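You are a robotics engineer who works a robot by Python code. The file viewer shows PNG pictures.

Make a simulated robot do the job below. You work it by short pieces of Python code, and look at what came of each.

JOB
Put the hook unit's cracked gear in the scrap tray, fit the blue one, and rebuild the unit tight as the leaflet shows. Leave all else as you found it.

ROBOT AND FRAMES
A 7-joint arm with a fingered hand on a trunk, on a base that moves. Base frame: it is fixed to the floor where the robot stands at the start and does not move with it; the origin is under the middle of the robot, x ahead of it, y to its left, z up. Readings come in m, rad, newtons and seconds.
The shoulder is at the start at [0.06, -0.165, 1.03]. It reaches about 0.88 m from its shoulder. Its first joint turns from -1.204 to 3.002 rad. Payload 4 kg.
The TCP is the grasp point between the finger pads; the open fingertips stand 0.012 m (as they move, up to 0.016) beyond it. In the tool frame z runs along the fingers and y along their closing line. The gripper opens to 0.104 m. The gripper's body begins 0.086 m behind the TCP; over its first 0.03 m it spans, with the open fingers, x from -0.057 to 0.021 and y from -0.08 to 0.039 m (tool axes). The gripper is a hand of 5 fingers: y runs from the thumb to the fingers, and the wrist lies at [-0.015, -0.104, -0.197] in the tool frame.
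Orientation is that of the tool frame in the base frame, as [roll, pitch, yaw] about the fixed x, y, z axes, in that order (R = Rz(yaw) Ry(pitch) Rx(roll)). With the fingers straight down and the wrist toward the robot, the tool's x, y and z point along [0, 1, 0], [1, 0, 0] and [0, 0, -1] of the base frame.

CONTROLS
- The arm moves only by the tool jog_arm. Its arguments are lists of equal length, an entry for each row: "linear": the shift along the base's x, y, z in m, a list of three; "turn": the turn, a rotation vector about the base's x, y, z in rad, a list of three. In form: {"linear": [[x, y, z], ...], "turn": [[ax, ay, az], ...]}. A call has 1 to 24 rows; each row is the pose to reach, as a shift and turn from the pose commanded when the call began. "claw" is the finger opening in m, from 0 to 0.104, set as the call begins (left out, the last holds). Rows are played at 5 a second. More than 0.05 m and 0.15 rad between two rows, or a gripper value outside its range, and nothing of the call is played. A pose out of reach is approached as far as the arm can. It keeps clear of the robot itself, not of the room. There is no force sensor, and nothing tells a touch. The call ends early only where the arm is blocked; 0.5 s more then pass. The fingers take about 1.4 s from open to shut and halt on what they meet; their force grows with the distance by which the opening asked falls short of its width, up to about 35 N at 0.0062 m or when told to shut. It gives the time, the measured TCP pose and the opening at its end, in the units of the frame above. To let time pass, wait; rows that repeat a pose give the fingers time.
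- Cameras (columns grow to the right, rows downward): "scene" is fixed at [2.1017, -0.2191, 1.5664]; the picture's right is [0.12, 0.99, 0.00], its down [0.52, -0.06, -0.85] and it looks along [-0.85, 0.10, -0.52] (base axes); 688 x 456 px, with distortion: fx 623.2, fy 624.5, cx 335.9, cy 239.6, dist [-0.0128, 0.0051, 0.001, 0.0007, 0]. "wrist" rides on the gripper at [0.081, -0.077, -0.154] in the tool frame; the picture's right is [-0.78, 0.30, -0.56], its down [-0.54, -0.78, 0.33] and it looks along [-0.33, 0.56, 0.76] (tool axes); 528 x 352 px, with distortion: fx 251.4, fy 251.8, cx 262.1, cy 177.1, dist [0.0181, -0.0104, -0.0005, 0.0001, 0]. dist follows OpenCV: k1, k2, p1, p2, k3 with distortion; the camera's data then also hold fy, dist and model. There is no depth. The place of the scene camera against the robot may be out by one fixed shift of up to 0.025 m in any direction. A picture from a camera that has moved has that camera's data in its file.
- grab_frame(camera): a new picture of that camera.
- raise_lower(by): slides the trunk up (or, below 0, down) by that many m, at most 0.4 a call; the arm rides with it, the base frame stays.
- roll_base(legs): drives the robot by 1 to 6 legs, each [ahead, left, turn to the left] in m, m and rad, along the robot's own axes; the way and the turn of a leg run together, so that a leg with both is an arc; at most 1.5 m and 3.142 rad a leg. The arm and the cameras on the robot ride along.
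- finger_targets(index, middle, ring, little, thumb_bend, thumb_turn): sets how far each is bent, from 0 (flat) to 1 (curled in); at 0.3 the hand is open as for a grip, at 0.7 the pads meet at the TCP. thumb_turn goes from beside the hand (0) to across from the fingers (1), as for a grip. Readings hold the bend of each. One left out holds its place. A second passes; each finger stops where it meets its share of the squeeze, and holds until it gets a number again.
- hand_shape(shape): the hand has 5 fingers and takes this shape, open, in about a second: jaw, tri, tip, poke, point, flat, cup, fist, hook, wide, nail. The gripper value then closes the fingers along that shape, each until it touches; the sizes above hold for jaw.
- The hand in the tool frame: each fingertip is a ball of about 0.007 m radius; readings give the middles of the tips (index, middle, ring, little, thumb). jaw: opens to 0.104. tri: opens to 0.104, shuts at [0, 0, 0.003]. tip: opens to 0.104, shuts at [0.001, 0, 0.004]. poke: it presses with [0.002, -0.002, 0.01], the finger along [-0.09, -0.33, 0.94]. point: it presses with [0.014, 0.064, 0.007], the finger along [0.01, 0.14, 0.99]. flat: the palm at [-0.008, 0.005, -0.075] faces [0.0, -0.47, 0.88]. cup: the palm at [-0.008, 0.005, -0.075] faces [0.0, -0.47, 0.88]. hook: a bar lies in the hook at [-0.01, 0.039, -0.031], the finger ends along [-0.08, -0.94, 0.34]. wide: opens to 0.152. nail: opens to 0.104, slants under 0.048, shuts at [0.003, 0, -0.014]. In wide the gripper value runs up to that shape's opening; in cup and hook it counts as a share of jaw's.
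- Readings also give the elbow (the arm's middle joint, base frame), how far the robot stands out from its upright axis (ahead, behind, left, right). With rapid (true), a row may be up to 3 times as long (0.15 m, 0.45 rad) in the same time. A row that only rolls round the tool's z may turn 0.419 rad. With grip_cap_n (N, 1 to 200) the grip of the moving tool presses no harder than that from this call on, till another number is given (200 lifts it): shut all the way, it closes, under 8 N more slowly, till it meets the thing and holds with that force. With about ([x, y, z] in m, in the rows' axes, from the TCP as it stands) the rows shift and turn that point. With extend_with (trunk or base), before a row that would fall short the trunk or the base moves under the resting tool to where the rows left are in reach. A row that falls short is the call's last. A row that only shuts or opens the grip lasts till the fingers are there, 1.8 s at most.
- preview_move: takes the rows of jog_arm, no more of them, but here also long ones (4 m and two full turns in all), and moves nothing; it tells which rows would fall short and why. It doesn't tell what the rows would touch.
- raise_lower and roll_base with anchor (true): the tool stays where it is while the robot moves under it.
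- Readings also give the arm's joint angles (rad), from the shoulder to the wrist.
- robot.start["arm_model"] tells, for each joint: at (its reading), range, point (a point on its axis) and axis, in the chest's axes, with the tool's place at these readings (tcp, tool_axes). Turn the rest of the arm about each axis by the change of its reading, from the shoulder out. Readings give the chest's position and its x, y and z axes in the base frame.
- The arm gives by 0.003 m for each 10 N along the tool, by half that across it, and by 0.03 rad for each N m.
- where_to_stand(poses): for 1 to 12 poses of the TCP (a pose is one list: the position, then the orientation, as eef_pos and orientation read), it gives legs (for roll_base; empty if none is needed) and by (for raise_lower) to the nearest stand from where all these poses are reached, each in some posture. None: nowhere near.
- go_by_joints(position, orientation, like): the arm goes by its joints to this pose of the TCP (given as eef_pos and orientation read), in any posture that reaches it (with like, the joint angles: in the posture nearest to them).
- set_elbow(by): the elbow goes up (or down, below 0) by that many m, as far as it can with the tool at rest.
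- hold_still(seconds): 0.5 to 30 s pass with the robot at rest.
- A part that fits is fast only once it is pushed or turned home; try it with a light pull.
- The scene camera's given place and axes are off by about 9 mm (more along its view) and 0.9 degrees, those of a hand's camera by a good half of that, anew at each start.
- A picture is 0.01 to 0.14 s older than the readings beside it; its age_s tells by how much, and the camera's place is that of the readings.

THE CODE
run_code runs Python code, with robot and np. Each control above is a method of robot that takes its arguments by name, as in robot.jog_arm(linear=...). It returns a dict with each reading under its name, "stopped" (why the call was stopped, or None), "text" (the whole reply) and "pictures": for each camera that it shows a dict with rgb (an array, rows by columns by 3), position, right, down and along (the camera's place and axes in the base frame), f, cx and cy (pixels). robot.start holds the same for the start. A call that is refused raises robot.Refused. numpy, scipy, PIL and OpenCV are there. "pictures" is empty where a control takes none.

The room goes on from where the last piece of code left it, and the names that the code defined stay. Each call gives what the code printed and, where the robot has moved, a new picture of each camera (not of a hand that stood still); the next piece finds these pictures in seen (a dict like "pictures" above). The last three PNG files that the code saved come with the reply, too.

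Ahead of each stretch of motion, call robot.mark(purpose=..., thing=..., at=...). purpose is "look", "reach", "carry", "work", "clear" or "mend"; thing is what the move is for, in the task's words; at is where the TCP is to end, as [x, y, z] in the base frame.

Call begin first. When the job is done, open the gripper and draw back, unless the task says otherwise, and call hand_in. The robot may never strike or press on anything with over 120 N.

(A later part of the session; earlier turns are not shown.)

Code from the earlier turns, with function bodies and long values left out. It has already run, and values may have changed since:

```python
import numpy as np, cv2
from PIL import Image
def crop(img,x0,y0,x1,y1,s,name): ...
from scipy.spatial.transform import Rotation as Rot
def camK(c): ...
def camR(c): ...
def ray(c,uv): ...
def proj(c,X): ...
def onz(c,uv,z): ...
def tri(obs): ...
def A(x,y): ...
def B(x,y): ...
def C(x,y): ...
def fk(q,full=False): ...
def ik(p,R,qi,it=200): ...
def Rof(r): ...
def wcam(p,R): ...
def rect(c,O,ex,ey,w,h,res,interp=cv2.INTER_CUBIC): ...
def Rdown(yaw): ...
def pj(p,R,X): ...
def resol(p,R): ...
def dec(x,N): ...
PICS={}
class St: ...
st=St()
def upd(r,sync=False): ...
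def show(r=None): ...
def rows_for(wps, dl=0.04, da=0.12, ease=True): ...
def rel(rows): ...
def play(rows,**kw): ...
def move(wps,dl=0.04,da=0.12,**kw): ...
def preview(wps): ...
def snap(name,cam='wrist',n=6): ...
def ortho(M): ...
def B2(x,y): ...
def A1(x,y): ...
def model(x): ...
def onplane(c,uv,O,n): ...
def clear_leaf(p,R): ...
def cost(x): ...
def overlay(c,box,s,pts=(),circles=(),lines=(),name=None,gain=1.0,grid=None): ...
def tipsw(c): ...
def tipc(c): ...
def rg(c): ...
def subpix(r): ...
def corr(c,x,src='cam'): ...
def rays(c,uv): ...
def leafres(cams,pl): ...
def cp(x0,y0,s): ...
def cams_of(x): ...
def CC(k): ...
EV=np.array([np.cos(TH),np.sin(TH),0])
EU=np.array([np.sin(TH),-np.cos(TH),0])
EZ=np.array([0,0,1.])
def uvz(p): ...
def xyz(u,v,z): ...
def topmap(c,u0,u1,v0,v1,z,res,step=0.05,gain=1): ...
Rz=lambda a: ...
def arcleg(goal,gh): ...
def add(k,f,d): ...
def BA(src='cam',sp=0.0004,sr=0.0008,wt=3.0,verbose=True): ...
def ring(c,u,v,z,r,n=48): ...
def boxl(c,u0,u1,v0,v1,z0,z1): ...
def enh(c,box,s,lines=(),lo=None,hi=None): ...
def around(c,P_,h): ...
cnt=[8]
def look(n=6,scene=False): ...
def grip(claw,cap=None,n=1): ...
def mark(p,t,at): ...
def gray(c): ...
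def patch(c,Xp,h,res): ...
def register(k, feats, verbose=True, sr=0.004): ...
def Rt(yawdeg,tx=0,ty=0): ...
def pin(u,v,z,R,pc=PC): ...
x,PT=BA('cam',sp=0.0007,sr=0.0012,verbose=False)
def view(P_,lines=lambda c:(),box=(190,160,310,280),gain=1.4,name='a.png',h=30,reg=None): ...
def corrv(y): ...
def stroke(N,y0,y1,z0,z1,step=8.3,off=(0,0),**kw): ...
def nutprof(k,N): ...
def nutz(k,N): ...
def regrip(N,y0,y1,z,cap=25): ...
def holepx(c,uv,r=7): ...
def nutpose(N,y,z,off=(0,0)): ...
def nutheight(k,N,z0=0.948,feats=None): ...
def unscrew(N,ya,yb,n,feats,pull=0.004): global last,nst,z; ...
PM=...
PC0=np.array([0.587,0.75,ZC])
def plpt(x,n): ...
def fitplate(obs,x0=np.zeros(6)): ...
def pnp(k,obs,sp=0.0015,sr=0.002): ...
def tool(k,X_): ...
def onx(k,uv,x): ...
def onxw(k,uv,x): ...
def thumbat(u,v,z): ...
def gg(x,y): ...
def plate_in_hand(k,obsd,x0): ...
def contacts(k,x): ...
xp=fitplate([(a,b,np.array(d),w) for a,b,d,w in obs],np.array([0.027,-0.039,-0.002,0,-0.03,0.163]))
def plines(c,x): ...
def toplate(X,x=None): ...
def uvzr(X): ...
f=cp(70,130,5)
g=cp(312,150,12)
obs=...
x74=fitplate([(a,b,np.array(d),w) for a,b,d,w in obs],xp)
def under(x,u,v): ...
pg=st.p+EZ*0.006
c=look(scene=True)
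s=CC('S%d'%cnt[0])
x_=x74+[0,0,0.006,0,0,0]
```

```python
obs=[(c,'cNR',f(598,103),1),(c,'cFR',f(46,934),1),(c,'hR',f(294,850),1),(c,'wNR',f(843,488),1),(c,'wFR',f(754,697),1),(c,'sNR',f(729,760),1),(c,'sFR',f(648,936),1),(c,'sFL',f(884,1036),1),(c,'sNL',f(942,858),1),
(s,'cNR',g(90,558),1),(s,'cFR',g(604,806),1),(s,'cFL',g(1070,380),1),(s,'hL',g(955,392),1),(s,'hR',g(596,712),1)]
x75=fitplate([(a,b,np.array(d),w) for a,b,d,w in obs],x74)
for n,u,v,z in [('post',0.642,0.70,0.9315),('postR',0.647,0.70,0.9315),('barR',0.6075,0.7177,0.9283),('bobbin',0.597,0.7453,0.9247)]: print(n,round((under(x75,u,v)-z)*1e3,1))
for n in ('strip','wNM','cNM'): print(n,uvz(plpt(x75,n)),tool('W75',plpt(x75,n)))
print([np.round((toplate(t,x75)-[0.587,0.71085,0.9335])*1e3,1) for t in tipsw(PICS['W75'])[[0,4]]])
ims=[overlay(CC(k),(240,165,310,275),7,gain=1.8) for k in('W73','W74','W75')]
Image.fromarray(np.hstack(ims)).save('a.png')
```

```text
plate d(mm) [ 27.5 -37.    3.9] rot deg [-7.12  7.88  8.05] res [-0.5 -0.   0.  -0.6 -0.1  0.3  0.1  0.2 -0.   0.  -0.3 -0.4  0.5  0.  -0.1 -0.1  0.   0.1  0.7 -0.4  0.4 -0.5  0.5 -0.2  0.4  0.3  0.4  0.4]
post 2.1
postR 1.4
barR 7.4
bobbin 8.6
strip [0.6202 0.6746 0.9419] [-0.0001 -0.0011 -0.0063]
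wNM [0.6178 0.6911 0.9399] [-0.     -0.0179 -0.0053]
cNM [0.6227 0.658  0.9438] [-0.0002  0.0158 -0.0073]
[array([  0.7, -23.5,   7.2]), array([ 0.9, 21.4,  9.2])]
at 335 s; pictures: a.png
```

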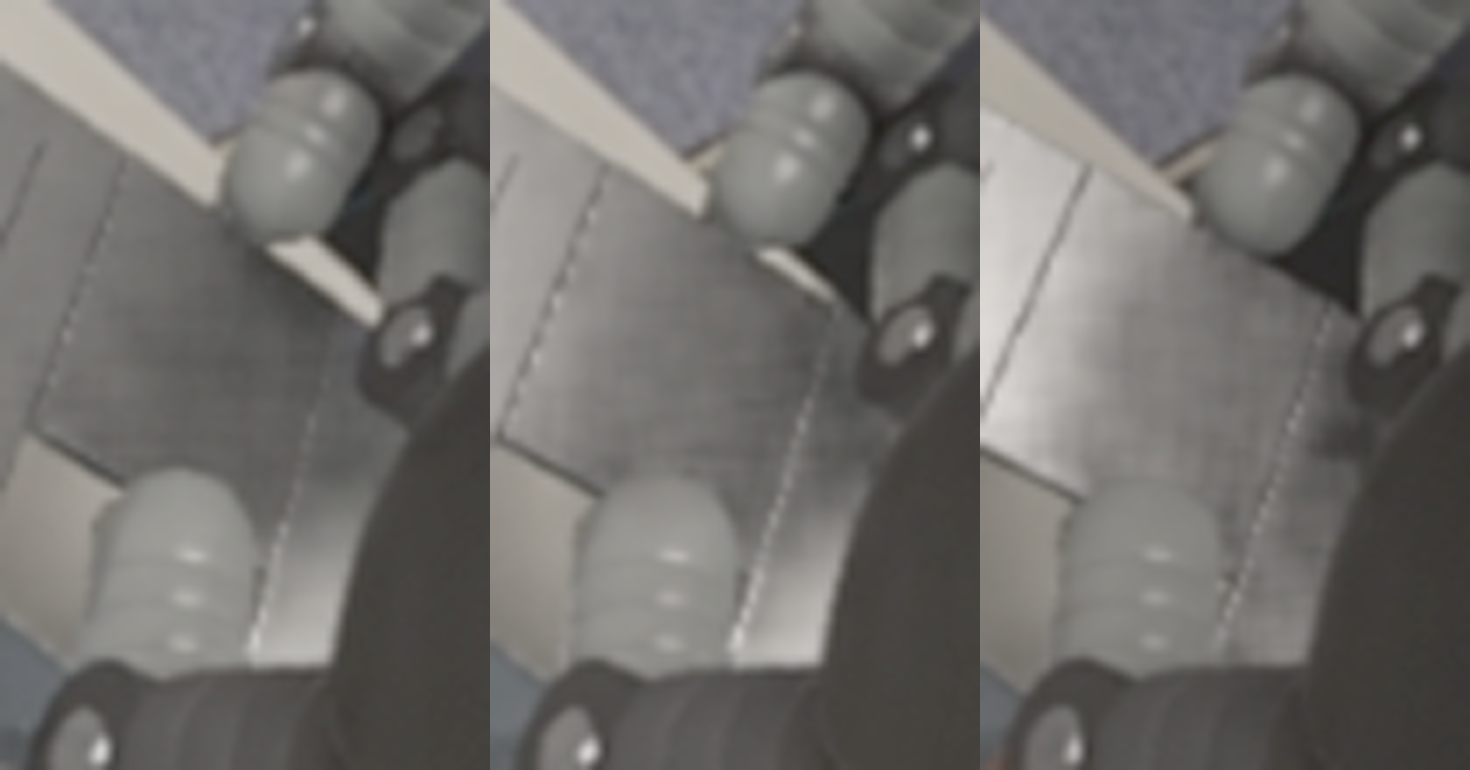

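```python
PG=np.array([0.0005,-0.001,-0.006])
pc_=st.p+st.R@PG
wp=[]
for tx,ty in((-2,3),(-1,6),(0,8)):
    R_=Rt(-171.1,tx,ty);wp.append((pc_-R_@PG,R_))
mark('carry','cover plate',wp[-1][0])
r=play(wp);show(r)
c=look(scene=True);s=CC('S%d'%cnt[0])
overlay(c,(70,130,290,350),5,lines=plines(c,x75),name='a.png',gain=1.0)
overlay(s,(312,150,408,220),12,lines=plines(s,x75),name='b.png',gain=1.0)
```

```text
t 335.8 stop None pos [0.913, -0.0701, 0.9364] err mm [ 0.4 -0.5  0.9] rot err [ 0.004 -0.001 -0.004] gap 0.0222 q [1.574, 0.937, -2.032, 1.778, -1.353, 1.702, 0.709] elbow [0.9182, -0.2504, 1.2717] chest [0.4416, -0.0873, 1.2803]
W76 cmd [0.6201 0.6732 0.9355] eef-cmd [ 0.6 -0.   0.9] cam-cmd [-1.2 -1.2 -0.3] rot [ 2.  4. -2.] gap 0.0222 tips [0.0035, 0.018, -0.013] [0.002, -0.0194, -0.0168]
at 336 s; pictures: scene, wrist, a.png, b.png
```

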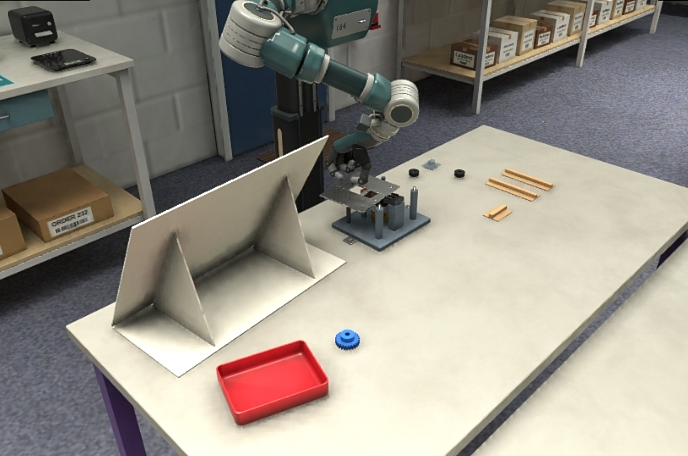

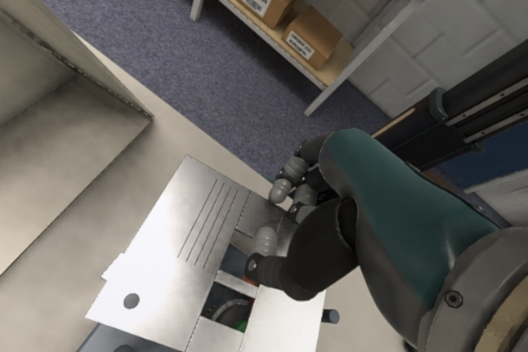

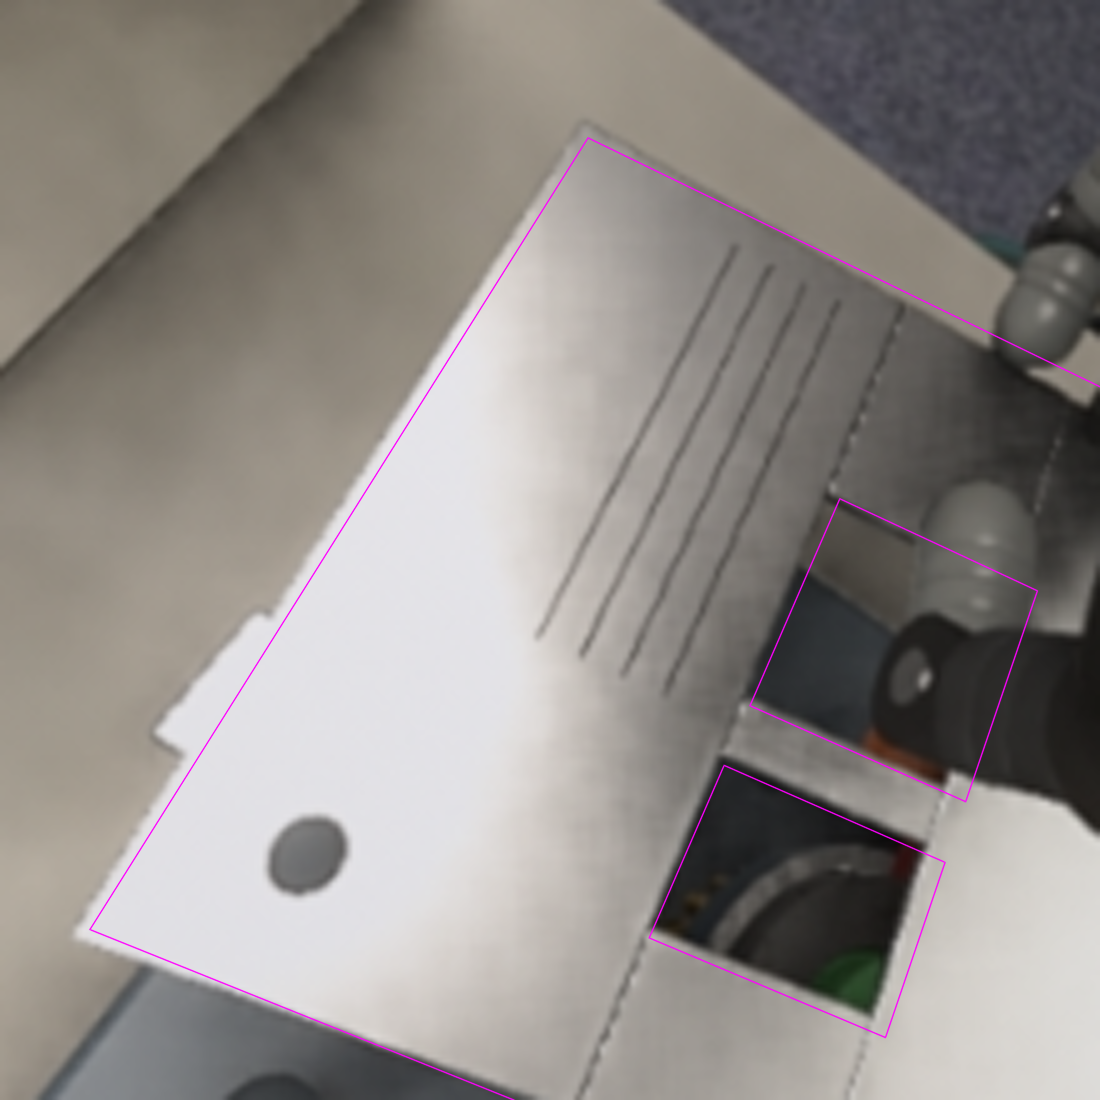

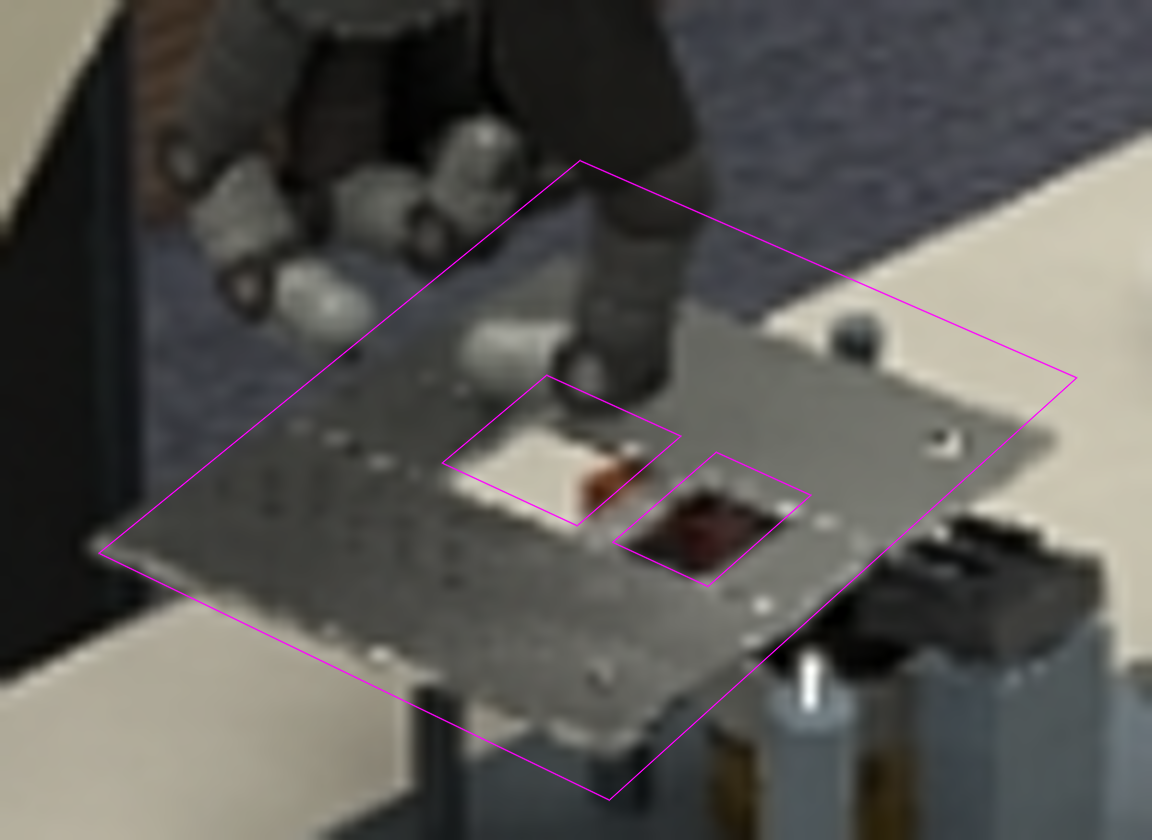

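```python
am=robot.start['arm_model'];print([j['range'] for j in am['joints']] if isinstance(am,dict) and 'joints' in am else am)
f=cp(70,130,5);g=cp(312,150,12)
obs=[(c,'cNR',f(584,119),1),(c,'cFR',f(73,936),1),(c,'hR',f(307,855),1),(c,'wNR',f(831,491),1),(c,'wFR',f(742,699),1),(c,'sNR',f(720,755),1),(c,'sFR',f(647,931),1),(c,'sFL',f(872,1016),1),(c,'sNL',f(925,843),1),
(s,'cNR',g(86,542),1),(s,'cFR',g(610,745),1),(s,'cFL',g(1057,438),1),(s,'hL',g(943,440),1),(s,'hR',g(598,673),1)]
x76=fitplate([(a,b,np.array(d),w) for a,b,d,w in obs],xp)
```

```text
{'at': [1.94273, 0.25866, -1.40935, 1.30725, -1.85127, 1.58476, -2.11674], 'range': [[-1.15192, 2.96706], [-0.40143, 2.56563], [-2.56563, 2.56563], [0.03491, 2.51327], [-2.86234, 2.86234], [-2.00713, 2.00713], [-3.00197, 3.00197]], 'point': [[0.0568, -0.0937, 0.0002], [0.0568, -0.1637, 0.0003], [0.1485, -0.1897, 0.0365], [0.3661, -0.2314, 0.1256], [0.424, -0.1537, 0.1645], [0.5119, 0.0323, 0.2351], [0.5453, 0.0323, 0.1914]], 'axis': [[0.0, -1.0, 0.0013], [0.3663, -0.0012, -0.9305], [0.8996, -0.2553, 0.3544], [-0.3998, -0.1542, 0.9036], [0.4043, 0.8551, 0.3247], [-0.6799, 0.5184, -0.5187], [0.6061, -0.0009, -0.7954]], 'slides': [False, False, False, False, False, False, False], 'tcp': [0.6174, 0.0471, 0.0384], 'tool_axes': [[-0.0003, 1.0, -0.0013], [1.0, 0.0003, 0.0054], [0.0054, -0.0013, -1.0]]}
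plate d(mm) [ 28.1 -38.6  -1.3] rot deg [-2.95 -1.62  9.11] res [-0.2  0.1 -0.8  0.  -0.2 -0.2 -0.5  0.5  0.7 -0.6  0.2  0.   0.7 -0.8  0.2 -0.1  0.3  0.6  0.5 -0.4 -0.   0.3  0.2  0.1  0.2  0.7  0.1  0.9]
at 336 s; pictures: none, as the robot has not moved
```

```python
def Rs(yaw=0,up=0,roll=0):
    # level hand, thumb on top, fingers pointing along +v (turned by yaw), nose pitched up
    R0=np.column_stack([EU,-EZ,EV])
    return Rz(np.radians(yaw))@Rot.from_rotvec(EU*np.radians(up)).as_matrix()@Rot.from_rotvec(EV*np.radians(roll)).as_matrix()@R0
print(Rs(0,8)[:,2]@EZ)
chest=np.array(st.r['chest position']);CA=np.array(st.r['chest axes']).T
def tochest(p,R,ch=chest,CA=CA): return CA.T@(p-ch),CA.T@R
qn=np.array(st.r['joint angles']);print(fk(qn)[0],tochest(st.p,st.R)[0])
poses=[(xyz(0.626,0.635,0.934),Rs(9,0)),(xyz(0.619,0.682,0.934),Rs(9,0)),(xyz(0.619,0.682,0.96),Rs(9,8)),(xyz(0.59,0.558,0.851),Rs(0,8)),(xyz(0.60,0.50,0.851),Rs(0,0)),(xyz(0.587,0.72,0.965),Rs(0,-10))]
for back in (0.1,0.15,0.2,0.25,0.3):
  for dz in (0,-0.1):
    for du in (0,):
        ch=chest-EV*back+EZ*dz+EU*du;q=qn.copy()
        # turn in steps
        p0=st.p-EV*back+EZ*(0.06+dz)+EU*du
        for f_ in np.linspace(0,1,8):
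            R_=Rot.from_rotvec(f_*Rot.from_matrix(poses[0][1]@st.R.T).as_rotvec()).as_matrix()@st.R
            q,e1,e2=ik(*tochest(p0+f_*(poses[0][0]-p0),R_,ch),q)
        out=[]
        for p,R in poses:
            q,e1,e2=ik(*tochest(p,R,ch),q);out.append((np.round(q,2),round(e1*1e3),uvz(CA@fk(q,True)[2][3]+ch)))
        print(back,dz,out[1],out[3],[o[1] for o in out])
def ori(R): return list(map(float,Rot.from_matrix(R).as_euler('xyz')))
print(robot.where_to_stand(poses=[list(map(float,p))+ori(R) for p,R in poses])['text'])
```

```text
0.13917310096006547
[ 0.3791 -0.2792 -0.3408] [ 0.3808 -0.2799 -0.3431]
0.1 0 (array([-0.31,  0.34,  0.23,  2.11, -2.57,  0.93, -0.21]), 0, array([0.6218, 0.1719, 0.9695])) (array([-0.69, -0.07,  0.27,  2.07, -2.39,  0.41, -0.73]), 0, array([0.4888, 0.0494, 1.0052])) [0, 0, 0, 0, 0, 0]
0.1 -0.1 (array([ 0.99,  1.54, -1.53,  2.31, -2.84,  0.66,  1.35]), 17, array([0.8447, 0.2767, 1.1633])) (array([ 1.33,  1.24, -2.55,  2.49, -2.84,  1.62,  2.11]), 186, array([0.8226, 0.3656, 1.1341])) [6, 17, 61, 186, 325, 0]
0.15 0 (array([-0.16,  0.46,  0.1 ,  1.98, -2.6 ,  0.89, -0.06]), 0, array([0.6587, 0.1709, 0.9771])) (array([-0.53, -0.07,  0.27,  2.01, -2.53,  0.48, -0.62]), 0, array([0.4874, 0.0439, 0.9778])) [0, 0, 0, 0, 0, 0]
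0.15 -0.1 (array([ 0.17,  1.3 , -0.51,  2.17, -2.67,  0.74,  0.91]), 0, array([0.8303, 0.2344, 1.0832])) (array([-0.54, -0.05,  0.29,  2.32, -2.71,  0.76, -0.36]), 0, array([0.4946, 0.0415, 0.8787])) [11, 0, 0, 0, 0, 0]
0.2 0 (array([ 0.01,  0.6 , -0.09,  1.84, -2.61,  0.83,  0.09]), 0, array([0.6948, 0.1724, 0.9977])) (array([-0.39, -0.06,  0.26,  1.92, -2.63,  0.53, -0.54]), 0, array([0.4906, 0.0403, 0.9579])) [0, 0, 0, 0, 0, 0]
0.2 -0.1 (array([ 0.53,  1.23, -0.81,  2.02, -2.59,  0.73,  0.85]), 0, array([0.821 , 0.2263, 1.0766])) (array([-0.38, -0.01,  0.26,  2.22, -2.8 ,  0.82, -0.29]), 0, array([0.5063, 0.0429, 0.8567])) [0, 0, 0, 0, 0, 0]
0.25 0 (array([ 0.23,  0.73, -0.35,  1.67, -2.59,  0.73,  0.27]), 0, array([0.7267, 0.1776, 1.0329])) (array([-0.24, -0.05,  0.25,  1.82, -2.71,  0.57, -0.49]), 0, array([0.4942, 0.0383, 0.9452])) [0, 0, 0, 0, 0, 0]
0.25 -0.1 (array([ 0.69,  1.12, -0.91,  1.85, -2.51,  0.73,  0.73]), 0, array([0.8044, 0.2135, 1.0625])) (array([-0.22, -0.01,  0.24,  2.11, -2.84,  0.86, -0.28]), 0, array([0.5062, 0.0462, 0.8437])) [0, 0, 0, 0, 0, 0]
0.3 0 (array([ 0.5 ,  0.79, -0.65,  1.48, -2.54,  0.62,  0.38]), 0, array([0.7375, 0.1825, 1.0688])) (array([-0.1 , -0.03,  0.24,  1.69, -2.76,  0.58, -0.45]), 0, array([0.4996, 0.0367, 0.9397])) [0, 0, 0, 0, 0, 0]
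0.3 -0.1 (array([ 0.87,  1.03, -1.05,  1.66, -2.43,  0.69,  0.65]), 0, array([0.7868, 0.2035, 1.0648])) (array([-0.05, -0.08,  0.28,  1.97, -2.84,  0.89, -0.37]), 4, array([0.484 , 0.0531, 0.8401])) [0, 0, 0, 4, 6, 0]
legs: []
by: 0.0
at 336 s; pictures: scene, wrist
```

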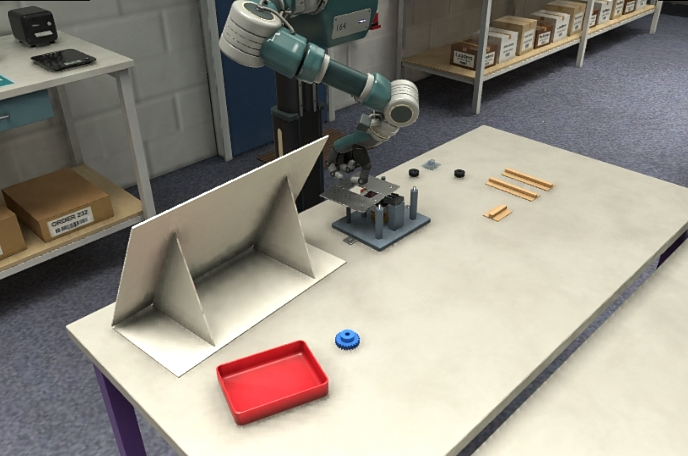

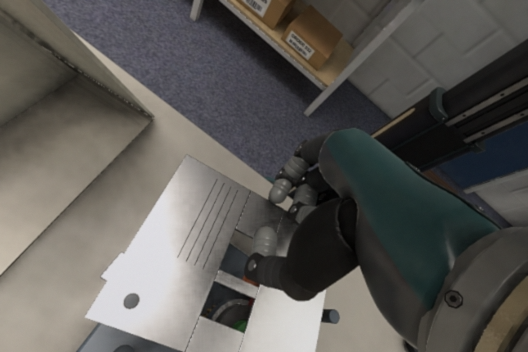

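```python
def slerp(A,B,f): return Rot.from_rotvec(f*Rot.from_matrix(B@A.T).as_rotvec()).as_matrix()@A
Rf=Rs(9,0)
wps=[(xyz(0.622,0.665,0.965),Rt(-171,0,4)),(xyz(0.63,0.625,0.975),slerp(Rt(-171),Rf,0.5)),(xyz(0.630,0.615,0.94),Rf),(xyz(0.619,0.682,0.934),Rf),(xyz(0.619,0.682,0.96),Rs(9,8)),(xyz(0.60,0.56,0.94),Rs(0,8)),(xyz(0.59,0.558,0.851),Rs(0,8)),(xyz(0.59,0.50,0.851),Rs(0,0))]
rr=preview(wps);print({k:v for k,v in rr.items() if k not in('text','pictures')})
for back,dz in((0,0),(0,0.1),(0.1,0),(0.1,0.1)):
    ch=chest-EV*back+EZ*dz;q=qn.copy();print(back,dz)
    sv=(st.p,st.R)
    for p,R in rows_for(wps,0.04,0.15,False):
        q,e1,e2=ik(*tochest(p,R,ch),q,60)
        if any(np.linalg.norm(p-w[0])<0.015 for w in wps[2:]): print('  ',uvz(p),np.round(q,2),round(e1*1e3),uvz(CA@fk(q,True)[2][3]+ch))
```

```text
would fall short: row 3, 4, 5, 6, 7, 8 (row 3: joint 4 at its end (1 is at the shoulder); short by 0.029 m and 0.628 rad; another posture of the arm reaches the last pose; with extend_with the robot looks for a place from which the rows are in reach)
fingertips at the last pose, as now bent (base frame): [[0.75, -0.164, 0.834], [0.715, -0.176, 0.856], [0.699, -0.169, 0.859], [0.687, -0.164, 0.86], [0.747, -0.165, 0.871]]
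{'stopped': None, 'would fall short': 'row 3, 4, 5, 6, 7, 8 (row 3: joint 4 at its end (1 is at the shoulder); short by 0.029 m and 0.628 rad; another posture of the arm reaches the last pose; with extend_with the robot looks for a place from which the rows are in reach)', 'fingertips at the last pose, as now bent (base frame)': [[0.75, -0.164, 0.834], [0.715, -0.176, 0.856], [0.699, -0.169, 0.859], [0.687, -0.164, 0.86], [0.747, -0.165, 0.871]]}
0 0
   [0.63   0.6177 0.9493] [ 1.85  2.11 -2.55  2.49 -2.84  0.63  0.79] 48 [0.803  0.196  1.2176]
   [0.63   0.6158 0.9427] [ 1.97  2.41 -2.55  2.45 -2.84  0.48  0.45] 97 [0.7421 0.1314 1.1689]
   [0.6199 0.6764 0.9345] [ 2.29  2.55 -2.55  2.39 -2.69  0.62  0.15] 153 [0.7059 0.154  1.0863]
   [0.619  0.682  0.9576] [ 2.27  2.55 -2.55  2.39 -2.73  0.48  0.17] 149 [0.7059 0.1509 1.0895]
   [0.6016 0.57   0.9416] [ 2.07  2.55 -2.55  2.49 -2.84  0.32  0.07] 170 [0.7061 0.1162 1.1342]
   [0.59  0.5   0.851] [ 2.    2.55 -2.55  2.49 -2.84  0.19 -0.35] 271 [0.7062 0.107  1.1503]
0 0.1
   [0.63   0.6177 0.9493] [ 0.11  1.51 -1.38  2.42 -2.84  0.87  1.77] 155 [0.8437 0.3587 1.34  ]
   [0.63   0.6158 0.9427] [-0.12  1.5  -1.31  2.49 -2.84  1.08  1.87] 236 [0.8435 0.3508 1.3369]
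   [0.6199 0.6764 0.9345] [-0.7   0.6   0.03  2.01 -2.84  0.35  0.23] 0 [0.6974 0.1854 1.1516]
   [0.619  0.682  0.9576] [-0.71  0.5   0.09  2.01 -2.64  0.24 -0.06] 0 [0.6712 0.1723 1.1411]
   [0.6016 0.57   0.9416] [-0.99  0.21  0.14  2.07 -2.28  0.04 -0.61] 0 [0.5805 0.084  1.1806]
   [0.59  0.5   0.851] [-1.    0.37 -0.1   1.84 -1.88 -0.24 -0.93] 0 [0.6282 0.0934 1.1923]
0.1 0
   [0.63   0.6177 0.9493] [ 0.94  1.56 -1.7   2.31 -2.84  0.66  1.33] 20 [0.8454 0.2671 1.2641]
   [0.63   0.6158 0.9427] [ 0.75  1.55 -1.66  2.36 -2.84  0.72  1.67] 96 [0.8451 0.2674 1.2588]
   [0.6199 0.6764 0.9345] [-0.37  0.96 -0.13  2.12 -2.84  0.63  0.64] 1 [0.7816 0.1977 1.0874]
   [0.619  0.682  0.9576] [-0.41  0.72  0.03  2.13 -2.76  0.59  0.33] 0 [0.7312 0.1669 1.0387]
   [0.6016 0.57   0.9416] [-0.72  0.1   0.27  2.33 -2.68  0.6  -0.25] 0 [0.5445 0.0424 1.0127]
   [0.59  0.5   0.851] [-0.85 -0.09  0.3   2.2  -2.48  0.51 -0.63] 0 [0.4807 0.0085 1.041 ]
0.1 0.1
   [0.63   0.6177 0.9493] [-0.47  1.   -0.22  2.06 -2.84  0.64  0.68] 2 [0.7899 0.1845 1.2041]
   [0.63   0.6158 0.9427] [-0.57  0.67  0.    2.   -2.75  0.5   0.23] 0 [0.7163 0.1244 1.1436]
   [0.6199 0.6764 0.9345] [-0.36  0.47  0.02  1.84 -2.61  0.54 -0.1 ] 0 [0.6611 0.1636 1.0895]
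   [0.619  0.682  0.9576] [-0.37  0.42  0.07  1.85 -2.51  0.44 -0.24] 0 [0.6458 0.1564 1.084 ]
   [0.6016 0.57   0.9416] [-0.66  0.05  0.23  2.01 -2.44  0.36 -0.59] 0 [0.528  0.0564 1.1006]
   [0.59  0.5   0.851] [-0.74 -0.01  0.22  1.83 -2.2   0.27 -0.91] 0 [0.506  0.0342 1.1164]
at 336 s; pictures: scene, wrist
```

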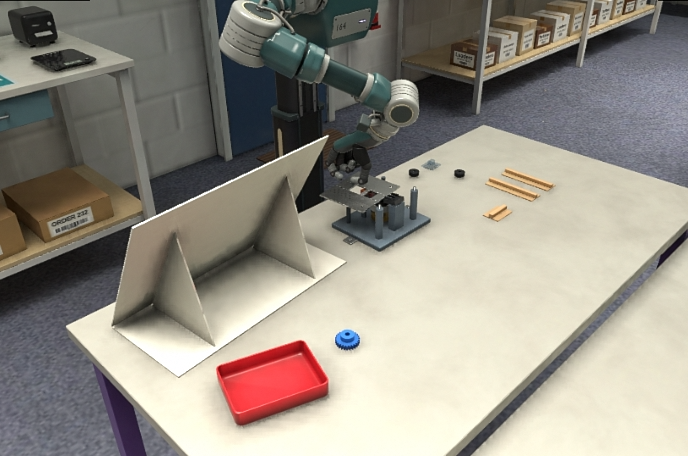

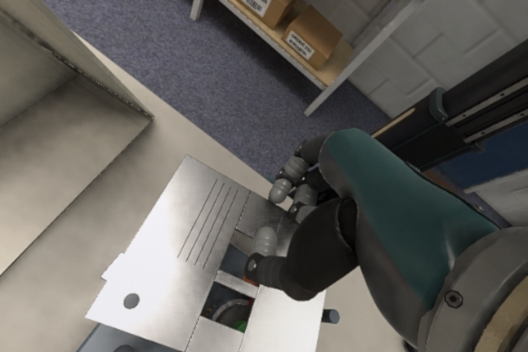

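```python
mark('mend','cover plate',st.p+EZ*0.08-EV*0.15)
r=robot.raise_lower(by=0.08);upd(r,True);show(r)
r=robot.roll_base(legs=[[-0.15,0,0]]);upd(r,True);show(r);print(r['robot x, y, heading'],uvz(st.p),r['stands out'])
chest=np.array(st.r['chest position']);CA=np.array(st.r['chest axes']).T;qn=np.array(st.r['joint angles'])
def tochest(p,R): 
    ch=np.array(st.r['chest position']);CA=np.array(st.r['chest axes']).T
    return CA.T@(p-ch),CA.T@R
def fromchest(p): return np.array(st.r['chest axes']).T@p+np.array(st.r['chest position'])
ppre=xyz(0.636,0.585,0.945)
qg,e1,e2=ik(*tochest(ppre,Rf),[-0.5,0.5,0.0,1.9,-2.6,0.5,0]);print(np.round(qg,2),e1,e2)
for f_ in np.linspace(0,1,9):
    t,R_,pts,_=fk(qn+f_*(qg-qn),True);print(uvz(fromchest(t)),'wrist',uvz(fromchest(pts[5])),'elbow',uvz(fromchest(pts[3])))
rr=preview([(xyz(0.63,0.56,1.0),slerp(st.R,Rf,0.5)),(ppre,Rf),(xyz(0.619,0.682,0.934),Rf),(xyz(0.619,0.682,0.96),Rs(9,8)),(xyz(0.60,0.56,0.94),Rs(0,8)),(xyz(0.59,0.558,0.851),Rs(0,8)),(xyz(0.59,0.50,0.851),Rs(0,0))])
```

```text
t 337.3 stop None pos [0.9136, -0.0689, 1.0153] err mm [0. 0. 0.] rot err [0. 0. 0.] gap 0.0223 q [1.567, 0.935, -2.033, 1.775, -1.356, 1.695, 0.705] elbow [0.9186, -0.2488, 1.3524] chest [0.4423, -0.0886, 1.3625]
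t 339.3 stop None pos [0.7953, -0.1644, 1.016] err mm [0. 0. 0.] rot err [0. 0. 0.] gap 0.0223 q [1.569, 0.935, -2.033, 1.777, -1.356, 1.696, 0.707] elbow [0.8021, -0.3447, 1.3507] chest [0.3243, -0.1814, 1.3625]
[0.3214, -0.181, 0.671] [0.6218 0.5224 1.016 ] [0.544, 0.24, 0.24, 0.51]
[-0.48  0.34  0.23  1.99 -2.45  0.67 -0.35] 4.2455484635696785e-08 2.423230785164124e-07
[0.6198 0.5208 1.0175] wrist [0.5629 0.6168 1.2114] elbow [0.7693 0.4162 1.3526]
[0.5231 0.5447 0.9788] wrist [0.5068 0.6065 1.1931] elbow [0.7513 0.4276 1.2981]
[0.4253 0.5593 0.9632] wrist [0.4672 0.5918 1.1805] elbow [0.7329 0.4221 1.2387]
[0.3471 0.5754 0.9711] wrist [0.4486 0.5771 1.1705] elbow [0.7145 0.3982 1.1797]
[0.3081 0.6008 0.9913] wrist [0.4532 0.563  1.1574] elbow [0.6963 0.3563 1.1268]
[0.3213 0.6327 1.0055] wrist [0.4803 0.5452 1.1362] elbow [0.6785 0.2984 1.0852]
[0.3885 0.6551 0.9994] wrist [0.5266 0.5152 1.1062] elbow [0.6609 0.2278 1.0598]
[0.4999 0.6448 0.9732] wrist [0.5863 0.4643 1.0731] elbow [0.6433 0.1493 1.0542]
[0.636 0.585 0.945] wrist [0.652  0.3878 1.0493] elbow [0.6255 0.069  1.0708]
would fall short: row 2 (row 2: joint 5 at its end (1 is at the shoulder); short by 0.027 m and 0.349 rad; another posture of the arm reaches the last pose; with extend_with the robot looks for a place from which the rows are in reach)
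fingertips at the last pose, as now bent (base frame): [[0.75, -0.163, 0.832], [0.716, -0.174, 0.855], [0.7, -0.167, 0.858], [0.687, -0.163, 0.859], [0.748, -0.163, 0.87]]
at 339 s; pictures: scene, wrist
```

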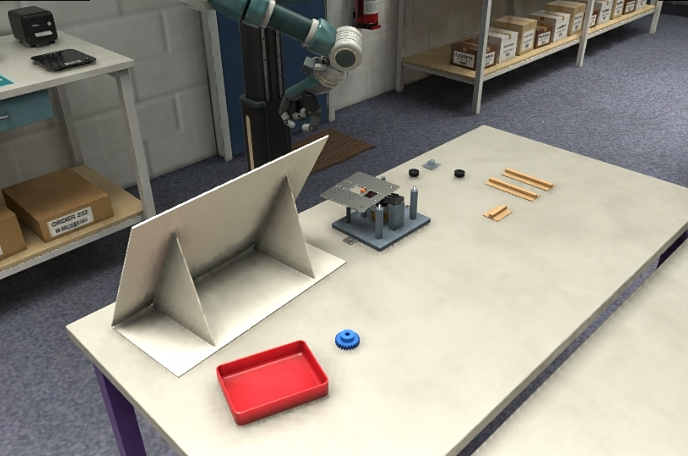

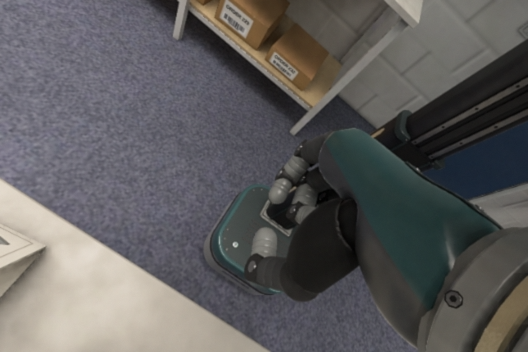

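```python
def pv(wps):
    r=robot.preview_move(**rel([(np.array(p,float),R) for p,R in wps]));return r['text'].split('\n')[0][:150]
tail=[(xyz(0.619,0.682,0.934),Rf),(xyz(0.619,0.682,0.96),Rs(9,8))]
for mid,end in [((0.63,0.50,0.94),(0.64,0.55,0.92)),((0.63,0.45,0.90),(0.64,0.52,0.88)),((0.60,0.48,0.92),(0.62,0.56,0.90)),((0.55,0.50,0.94),(0.60,0.56,0.92)),((0.68,0.48,0.92),(0.66,0.55,0.90))]:
    w=[(xyz(*mid),slerp(st.R,Rf,0.5)),(xyz(*end),Rf),(ppre,Rf)]+tail
    print(mid,end,pv(w))
```

```text
(0.63, 0.5, 0.94) (0.64, 0.55, 0.92) would fall short: row 2 (row 2: joint 5 at its end (1 is at the shoulder); short by 0.034 m and 0.489 rad; another posture of the arm reaches the last
(0.63, 0.45, 0.9) (0.64, 0.52, 0.88) would fall short: row 2 (row 2: joint 5 at its end (1 is at the shoulder); short by 0.057 m and 0.611 rad; another posture of the arm reaches the last
(0.6, 0.48, 0.92) (0.62, 0.56, 0.9) would fall short: row 2 (row 2: joint 5 at its end (1 is at the shoulder); short by 0.056 m and 0.524 rad; another posture of the arm reaches the last
(0.55, 0.5, 0.94) (0.6, 0.56, 0.92) would fall short: row 2 (row 2: joint 5 at its end (1 is at the shoulder); short by 0.052 m and 0.524 rad; another posture of the arm reaches the last
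(0.68, 0.48, 0.92) (0.66, 0.55, 0.9) would fall short: row 2 (row 2: joint 5 at its end (1 is at the shoulder); short by 0.049 m and 0.524 rad; another posture of the arm reaches the last
at 339 s; pictures: scene, wrist
```

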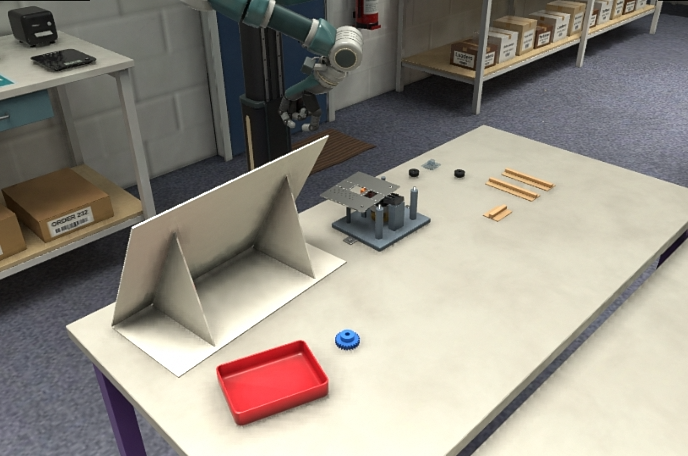

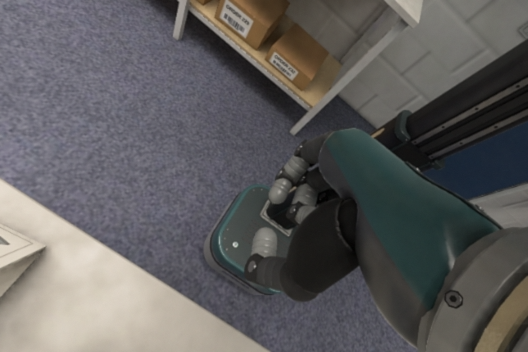

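```python
for tgt,seed in [((0.64,0.53,1.0),[-0.3,0.7,0.0,2.1,-2.6,0.7,0.2]),((0.64,0.56,1.0),[-0.1,0.9,-0.2,2.1,-2.6,0.7,0.4])]:
    qg,e1,e2=ik(*tochest(xyz(*tgt),Rf),seed,25);print(np.round(qg,2),round(e1,4),round(e2,4))
    for f_ in np.linspace(0,1,9):
        t,R_,pts,_=fk(qn+f_*(qg-qn),True);print(uvz(fromchest(t)),'wrist',uvz(fromchest(pts[5])),'elbow',uvz(fromchest(pts[3])))
```

```text
[-0.8   0.66  0.23  2.23 -2.65  0.52  0.17] 0.0 0.0
[0.6198 0.5208 1.0175] wrist [0.5629 0.6168 1.2114] elbow [0.7693 0.4162 1.3526]
[0.5355 0.5277 0.9665] wrist [0.5178 0.5924 1.1799] elbow [0.7605 0.4155 1.2921]
[0.4544 0.5304 0.9396] wrist [0.4901 0.5648 1.1578] elbow [0.7524 0.3962 1.2322]
[0.394  0.5379 0.9355] wrist [0.4814 0.5372 1.1414] elbow [0.7452 0.3587 1.1784]
[0.37   0.554  0.9446] wrist [0.4917 0.5093 1.1269] elbow [0.7388 0.3051 1.1364]
[0.3906 0.5727 0.9558] wrist [0.5189 0.4776 1.1124] elbow [0.7332 0.2392 1.1109]
[0.4531 0.5809 0.964 ] wrist [0.559  0.4382 1.1   ] elbow [0.7283 0.166  1.1057]
[0.5434 0.567  0.975 ] wrist [0.6067 0.3891 1.095 ] elbow [0.7239 0.0919 1.1227]
[0.64 0.53 1.  ] wrist [0.656  0.3327 1.1043] elbow [0.7195 0.0239 1.1623]
[-0.71  0.83  0.12  2.18 -2.81  0.51  0.46] 0.0 0.0
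[0.6198 0.5208 1.0175] wrist [0.5629 0.6168 1.2114] elbow [0.7693 0.4162 1.3526]
[0.5526 0.5319 0.9658] wrist [0.5288 0.5934 1.1796] elbow [0.7654 0.4109 1.2959]
[0.49   0.5415 0.9345] wrist [0.5097 0.5675 1.1559] elbow [0.7623 0.3898 1.2419]
[0.4456 0.5544 0.9226] wrist [0.5062 0.5411 1.1375] elbow [0.7601 0.354  1.1952]
[0.4307 0.5713 0.9241] wrist [0.5174 0.5136 1.1221] elbow [0.7588 0.306  1.1594]
[0.4503 0.587  0.9328] wrist [0.5415 0.4832 1.1088] elbow [0.7583 0.2489 1.138 ]
[0.5006 0.5932 0.9464] wrist [0.5752 0.4478 1.0992] elbow [0.7585 0.187  1.1331]
[0.5696 0.5841 0.9674] wrist [0.6148 0.407  1.0965] elbow [0.7592 0.125  1.1459]
[0.64 0.56 1.  ] wrist [0.6561 0.3627 1.1043] elbow [0.7601 0.0681 1.1761]
at 339 s; pictures: none, as the robot has not moved
```

```python
tgt=xyz(0.642,0.53,0.99)
qg,e1,e2=ik(*tochest(tgt,Rf),[-0.6,0.5,0.2,2.1,-2.5,0.6,-0.1],25);print(np.round(qg,2))
mark('reach','cover plate',xyz(0.619,0.682,0.934))
r=robot.hand_shape(shape='tri');upd(r)
try:
    r=robot.go_by_joints(position=list(map(float,tgt)),orientation=ori(Rf),like=list(map(float,qg)));upd(r,True);show(r)
    print(uvz(st.p),np.degrees(Rot.from_matrix(st.R@Rf.T).as_rotvec()))
    print(pv([(ppre,Rf),(xyz(0.619,0.682,0.934),Rf),(xyz(0.619,0.682,0.96),Rs(9,8)),(xyz(0.60,0.56,0.94),Rs(0,8)),(xyz(0.59,0.558,0.851),Rs(0,8)),(xyz(0.59,0.50,0.851),Rs(0,0))]))
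except robot.Refused as e: print('refused',e)
```

```text
[-0.74  0.5   0.28  2.2  -2.48  0.59 -0.12]
t 346.0 stop None pos [0.8145, -0.1752, 0.9909] err mm [0. 0. 0.] rot err [0. 0. 0.] gap 0.0988 q [-0.73, 0.476, 0.295, 2.204, -2.463, 0.609, -0.162] elbow [0.4248, -0.5115, 1.128] chest [0.3216, -0.1825, 1.3628]
[0.6422 0.5308 0.9909] [0.108  0.1342 0.029 ]
every row is in reach
at 346 s; pictures: scene, wrist
```

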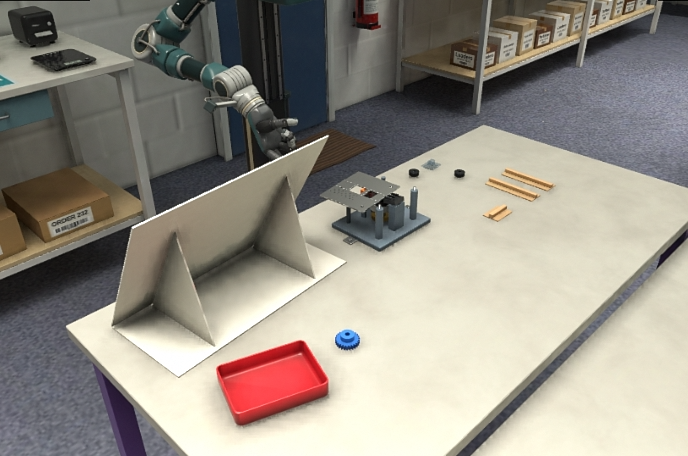

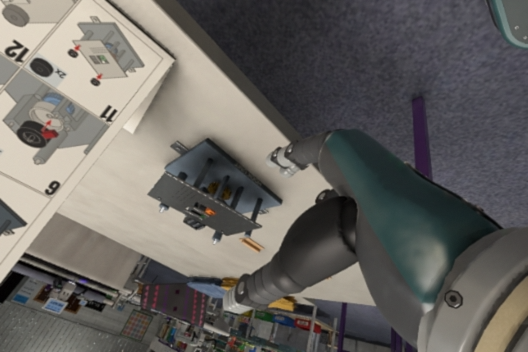

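```python
Rf=Rs(9.1,0)
PM['pinch']=(0.587,0.694+0.026)
E_=plpt(x76,'cNM');print(uvz(E_),uvz(plpt(x76,'pinch')))
p1=E_-Rf[:,2]*0.022-EZ*0.001
mark('reach','cover plate',plpt(x76,'pinch'))
r=move([(p1-Rf[:,2]*0.03+EZ*0.005,Rf),(p1,Rf)],claw=0.03)
c=look(scene=True);s=CC('S%d'%cnt[0])
overlay(c,(100,120,400,352),4,lines=plines(c,x76),name='a.png',gain=1.3)
overlay(s,(280,130,408,240),9,lines=plines(s,x76),name='b.png',gain=1.0)
print(st.r['fingertips'])
```

```text
[0.6239 0.6562 0.9352] [0.6198 0.6818 0.9338]
t 348.1 stop None pos [0.8876, -0.0993, 0.9318] err mm [ 0.9  0.1 -2.4] rot err [ 0.002  0.004 -0.   ] gap 0.03 q [-0.333, 0.424, 0.096, 1.866, -2.548, 0.63, -0.202] elbow [0.4928, -0.4366, 1.062] chest [0.3232, -0.1834, 1.3625]
W77 cmd [0.6274 0.6344 0.9342] eef-cmd [ 0.5  0.7 -2.4] cam-cmd [-2.5  0.4 -2.4] rot [-2.  5. -1.] gap 0.03 tips [0.0093, 0.0219, 0.0035] [-0.0004, -0.0221, 0.0025]
[[0.0093, 0.0219, 0.0035], [-0.0094, 0.0224, 0.0046], [-0.0247, -0.0067, -0.0562], [-0.0359, -0.0083, -0.0617], [-0.0004, -0.0221, 0.0025]]
at 348 s; pictures: scene, wrist, a.png, b.png
```

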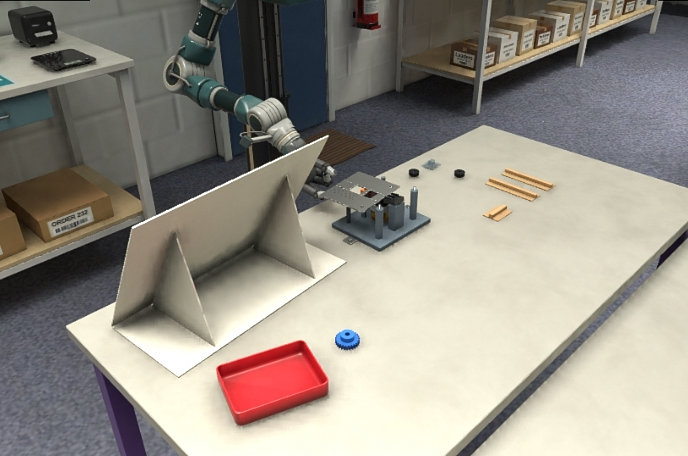

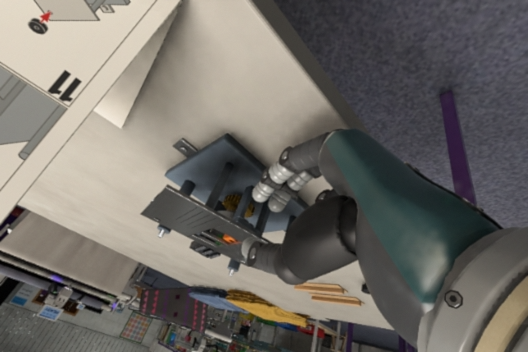

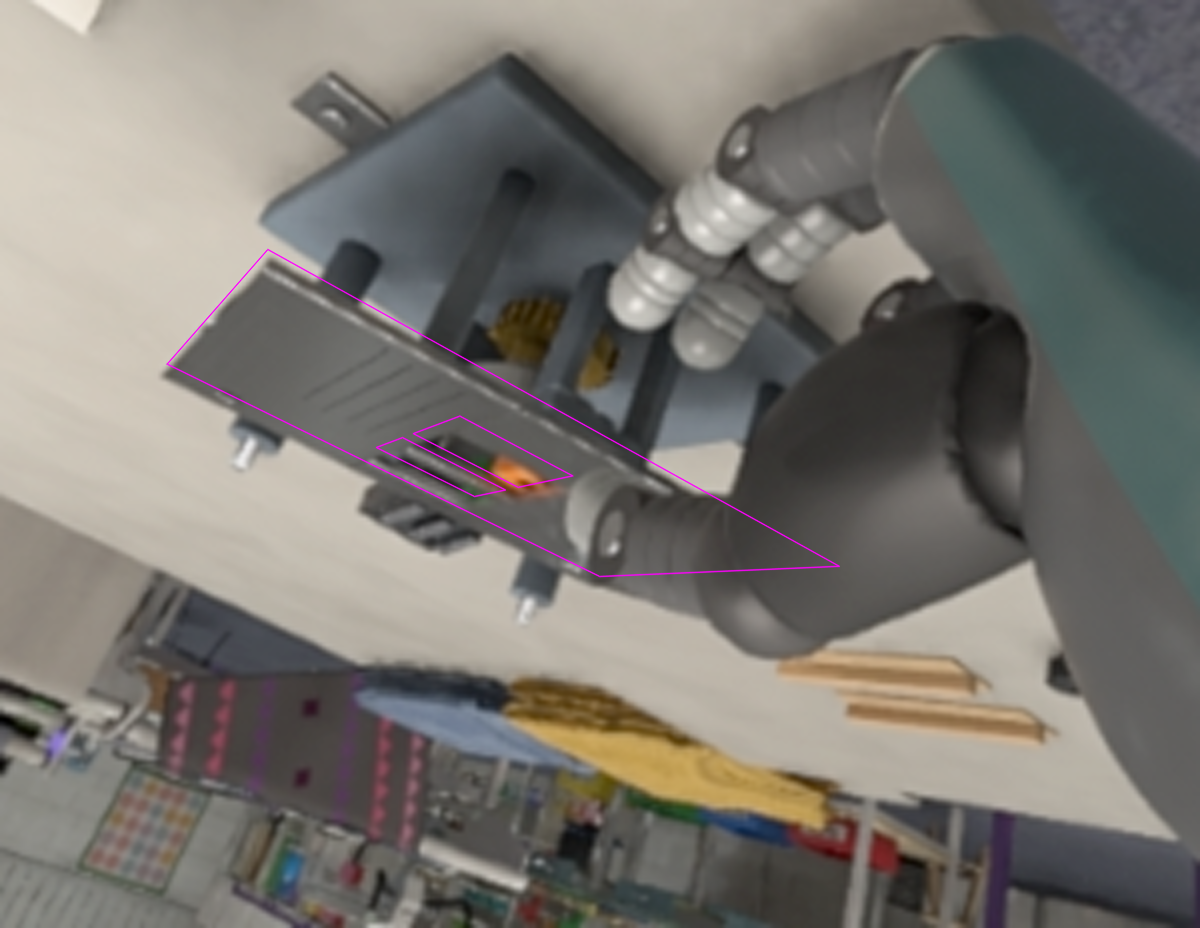

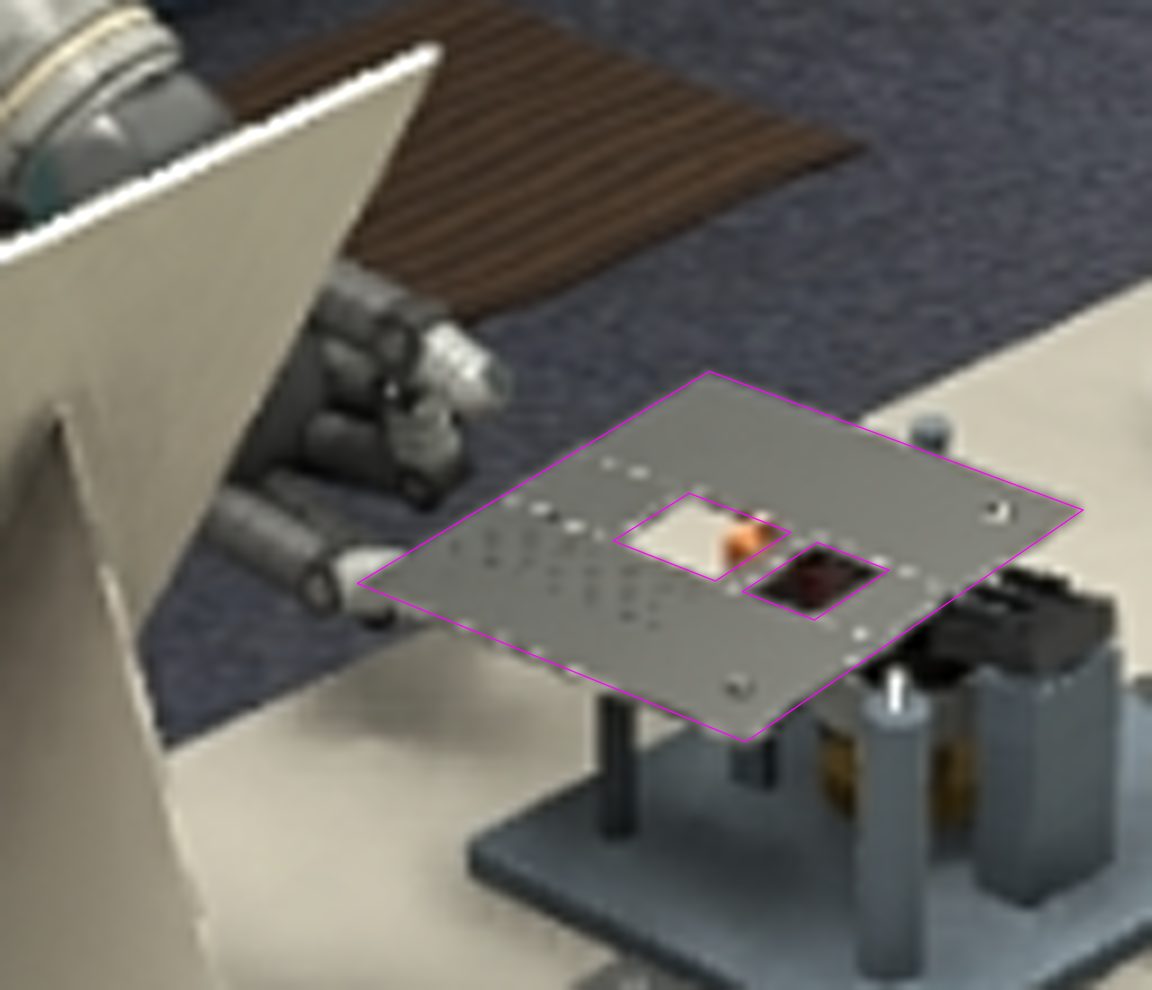

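```python
print({k:uvz(v) for k,v in PT.items()})
overlay(c,(130,125,290,285),7,name='a.png',gain=1.3,grid=10)
```

```text
{'nutL': array([0.5308, 0.7917, 0.9471]), 'nutR': array([0.643 , 0.7918, 0.948 ]), 'cFL': array([0.514 , 0.8057, 0.9336]), 'cNL': array([0.514 , 0.6938, 0.9327]), 'cNR': array([0.6602, 0.6943, 0.9334]), 'bFL': array([0.5034, 0.8204, 0.8597]), 'gear': array([0.9113, 0.9651, 0.865 ]), 'lTL': array([0.75  , 0.7558, 1.1151]), 'lTR': array([1.168 , 0.7922, 1.1146]), 'tabR': array([0.6838, 0.746 , 0.8546]), 'table1': array([1.2379, 0.5775, 0.8445]), 'sFL': array([0.5708, 0.7864, 0.9349]), 'sFR': array([0.6023, 0.7861, 0.9349]), 'sNL': array([0.5711, 0.7656, 0.9345]), 'sNR': array([0.6028, 0.7656, 0.9343]), 'wFL': array([0.5707, 0.7577, 0.9344]), 'wFR': array([0.6024, 0.7579, 0.9347]), 'wNL': array([0.571 , 0.7278, 0.933 ]), 'wNR': array([0.6028, 0.728 , 0.9339]), 'tF': array([0.4804, 0.7573, 0.8502]), 'tN': array([0.4806, 0.7345, 0.8514]), 'lb': array([0.7454, 0.7974, 0.8521]), 'cFR': array([0.6594, 0.806 , 0.9332]), 'barR': array([0.6   , 0.7097, 0.9277]), 'barL': array([0.5741, 0.7101, 0.9293]), 'dogR': array([0.5962, 0.7886, 0.932 ]), 'dogL': array([0.5784, 0.7887, 0.9317])}
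at 348 s; pictures: a.png
```

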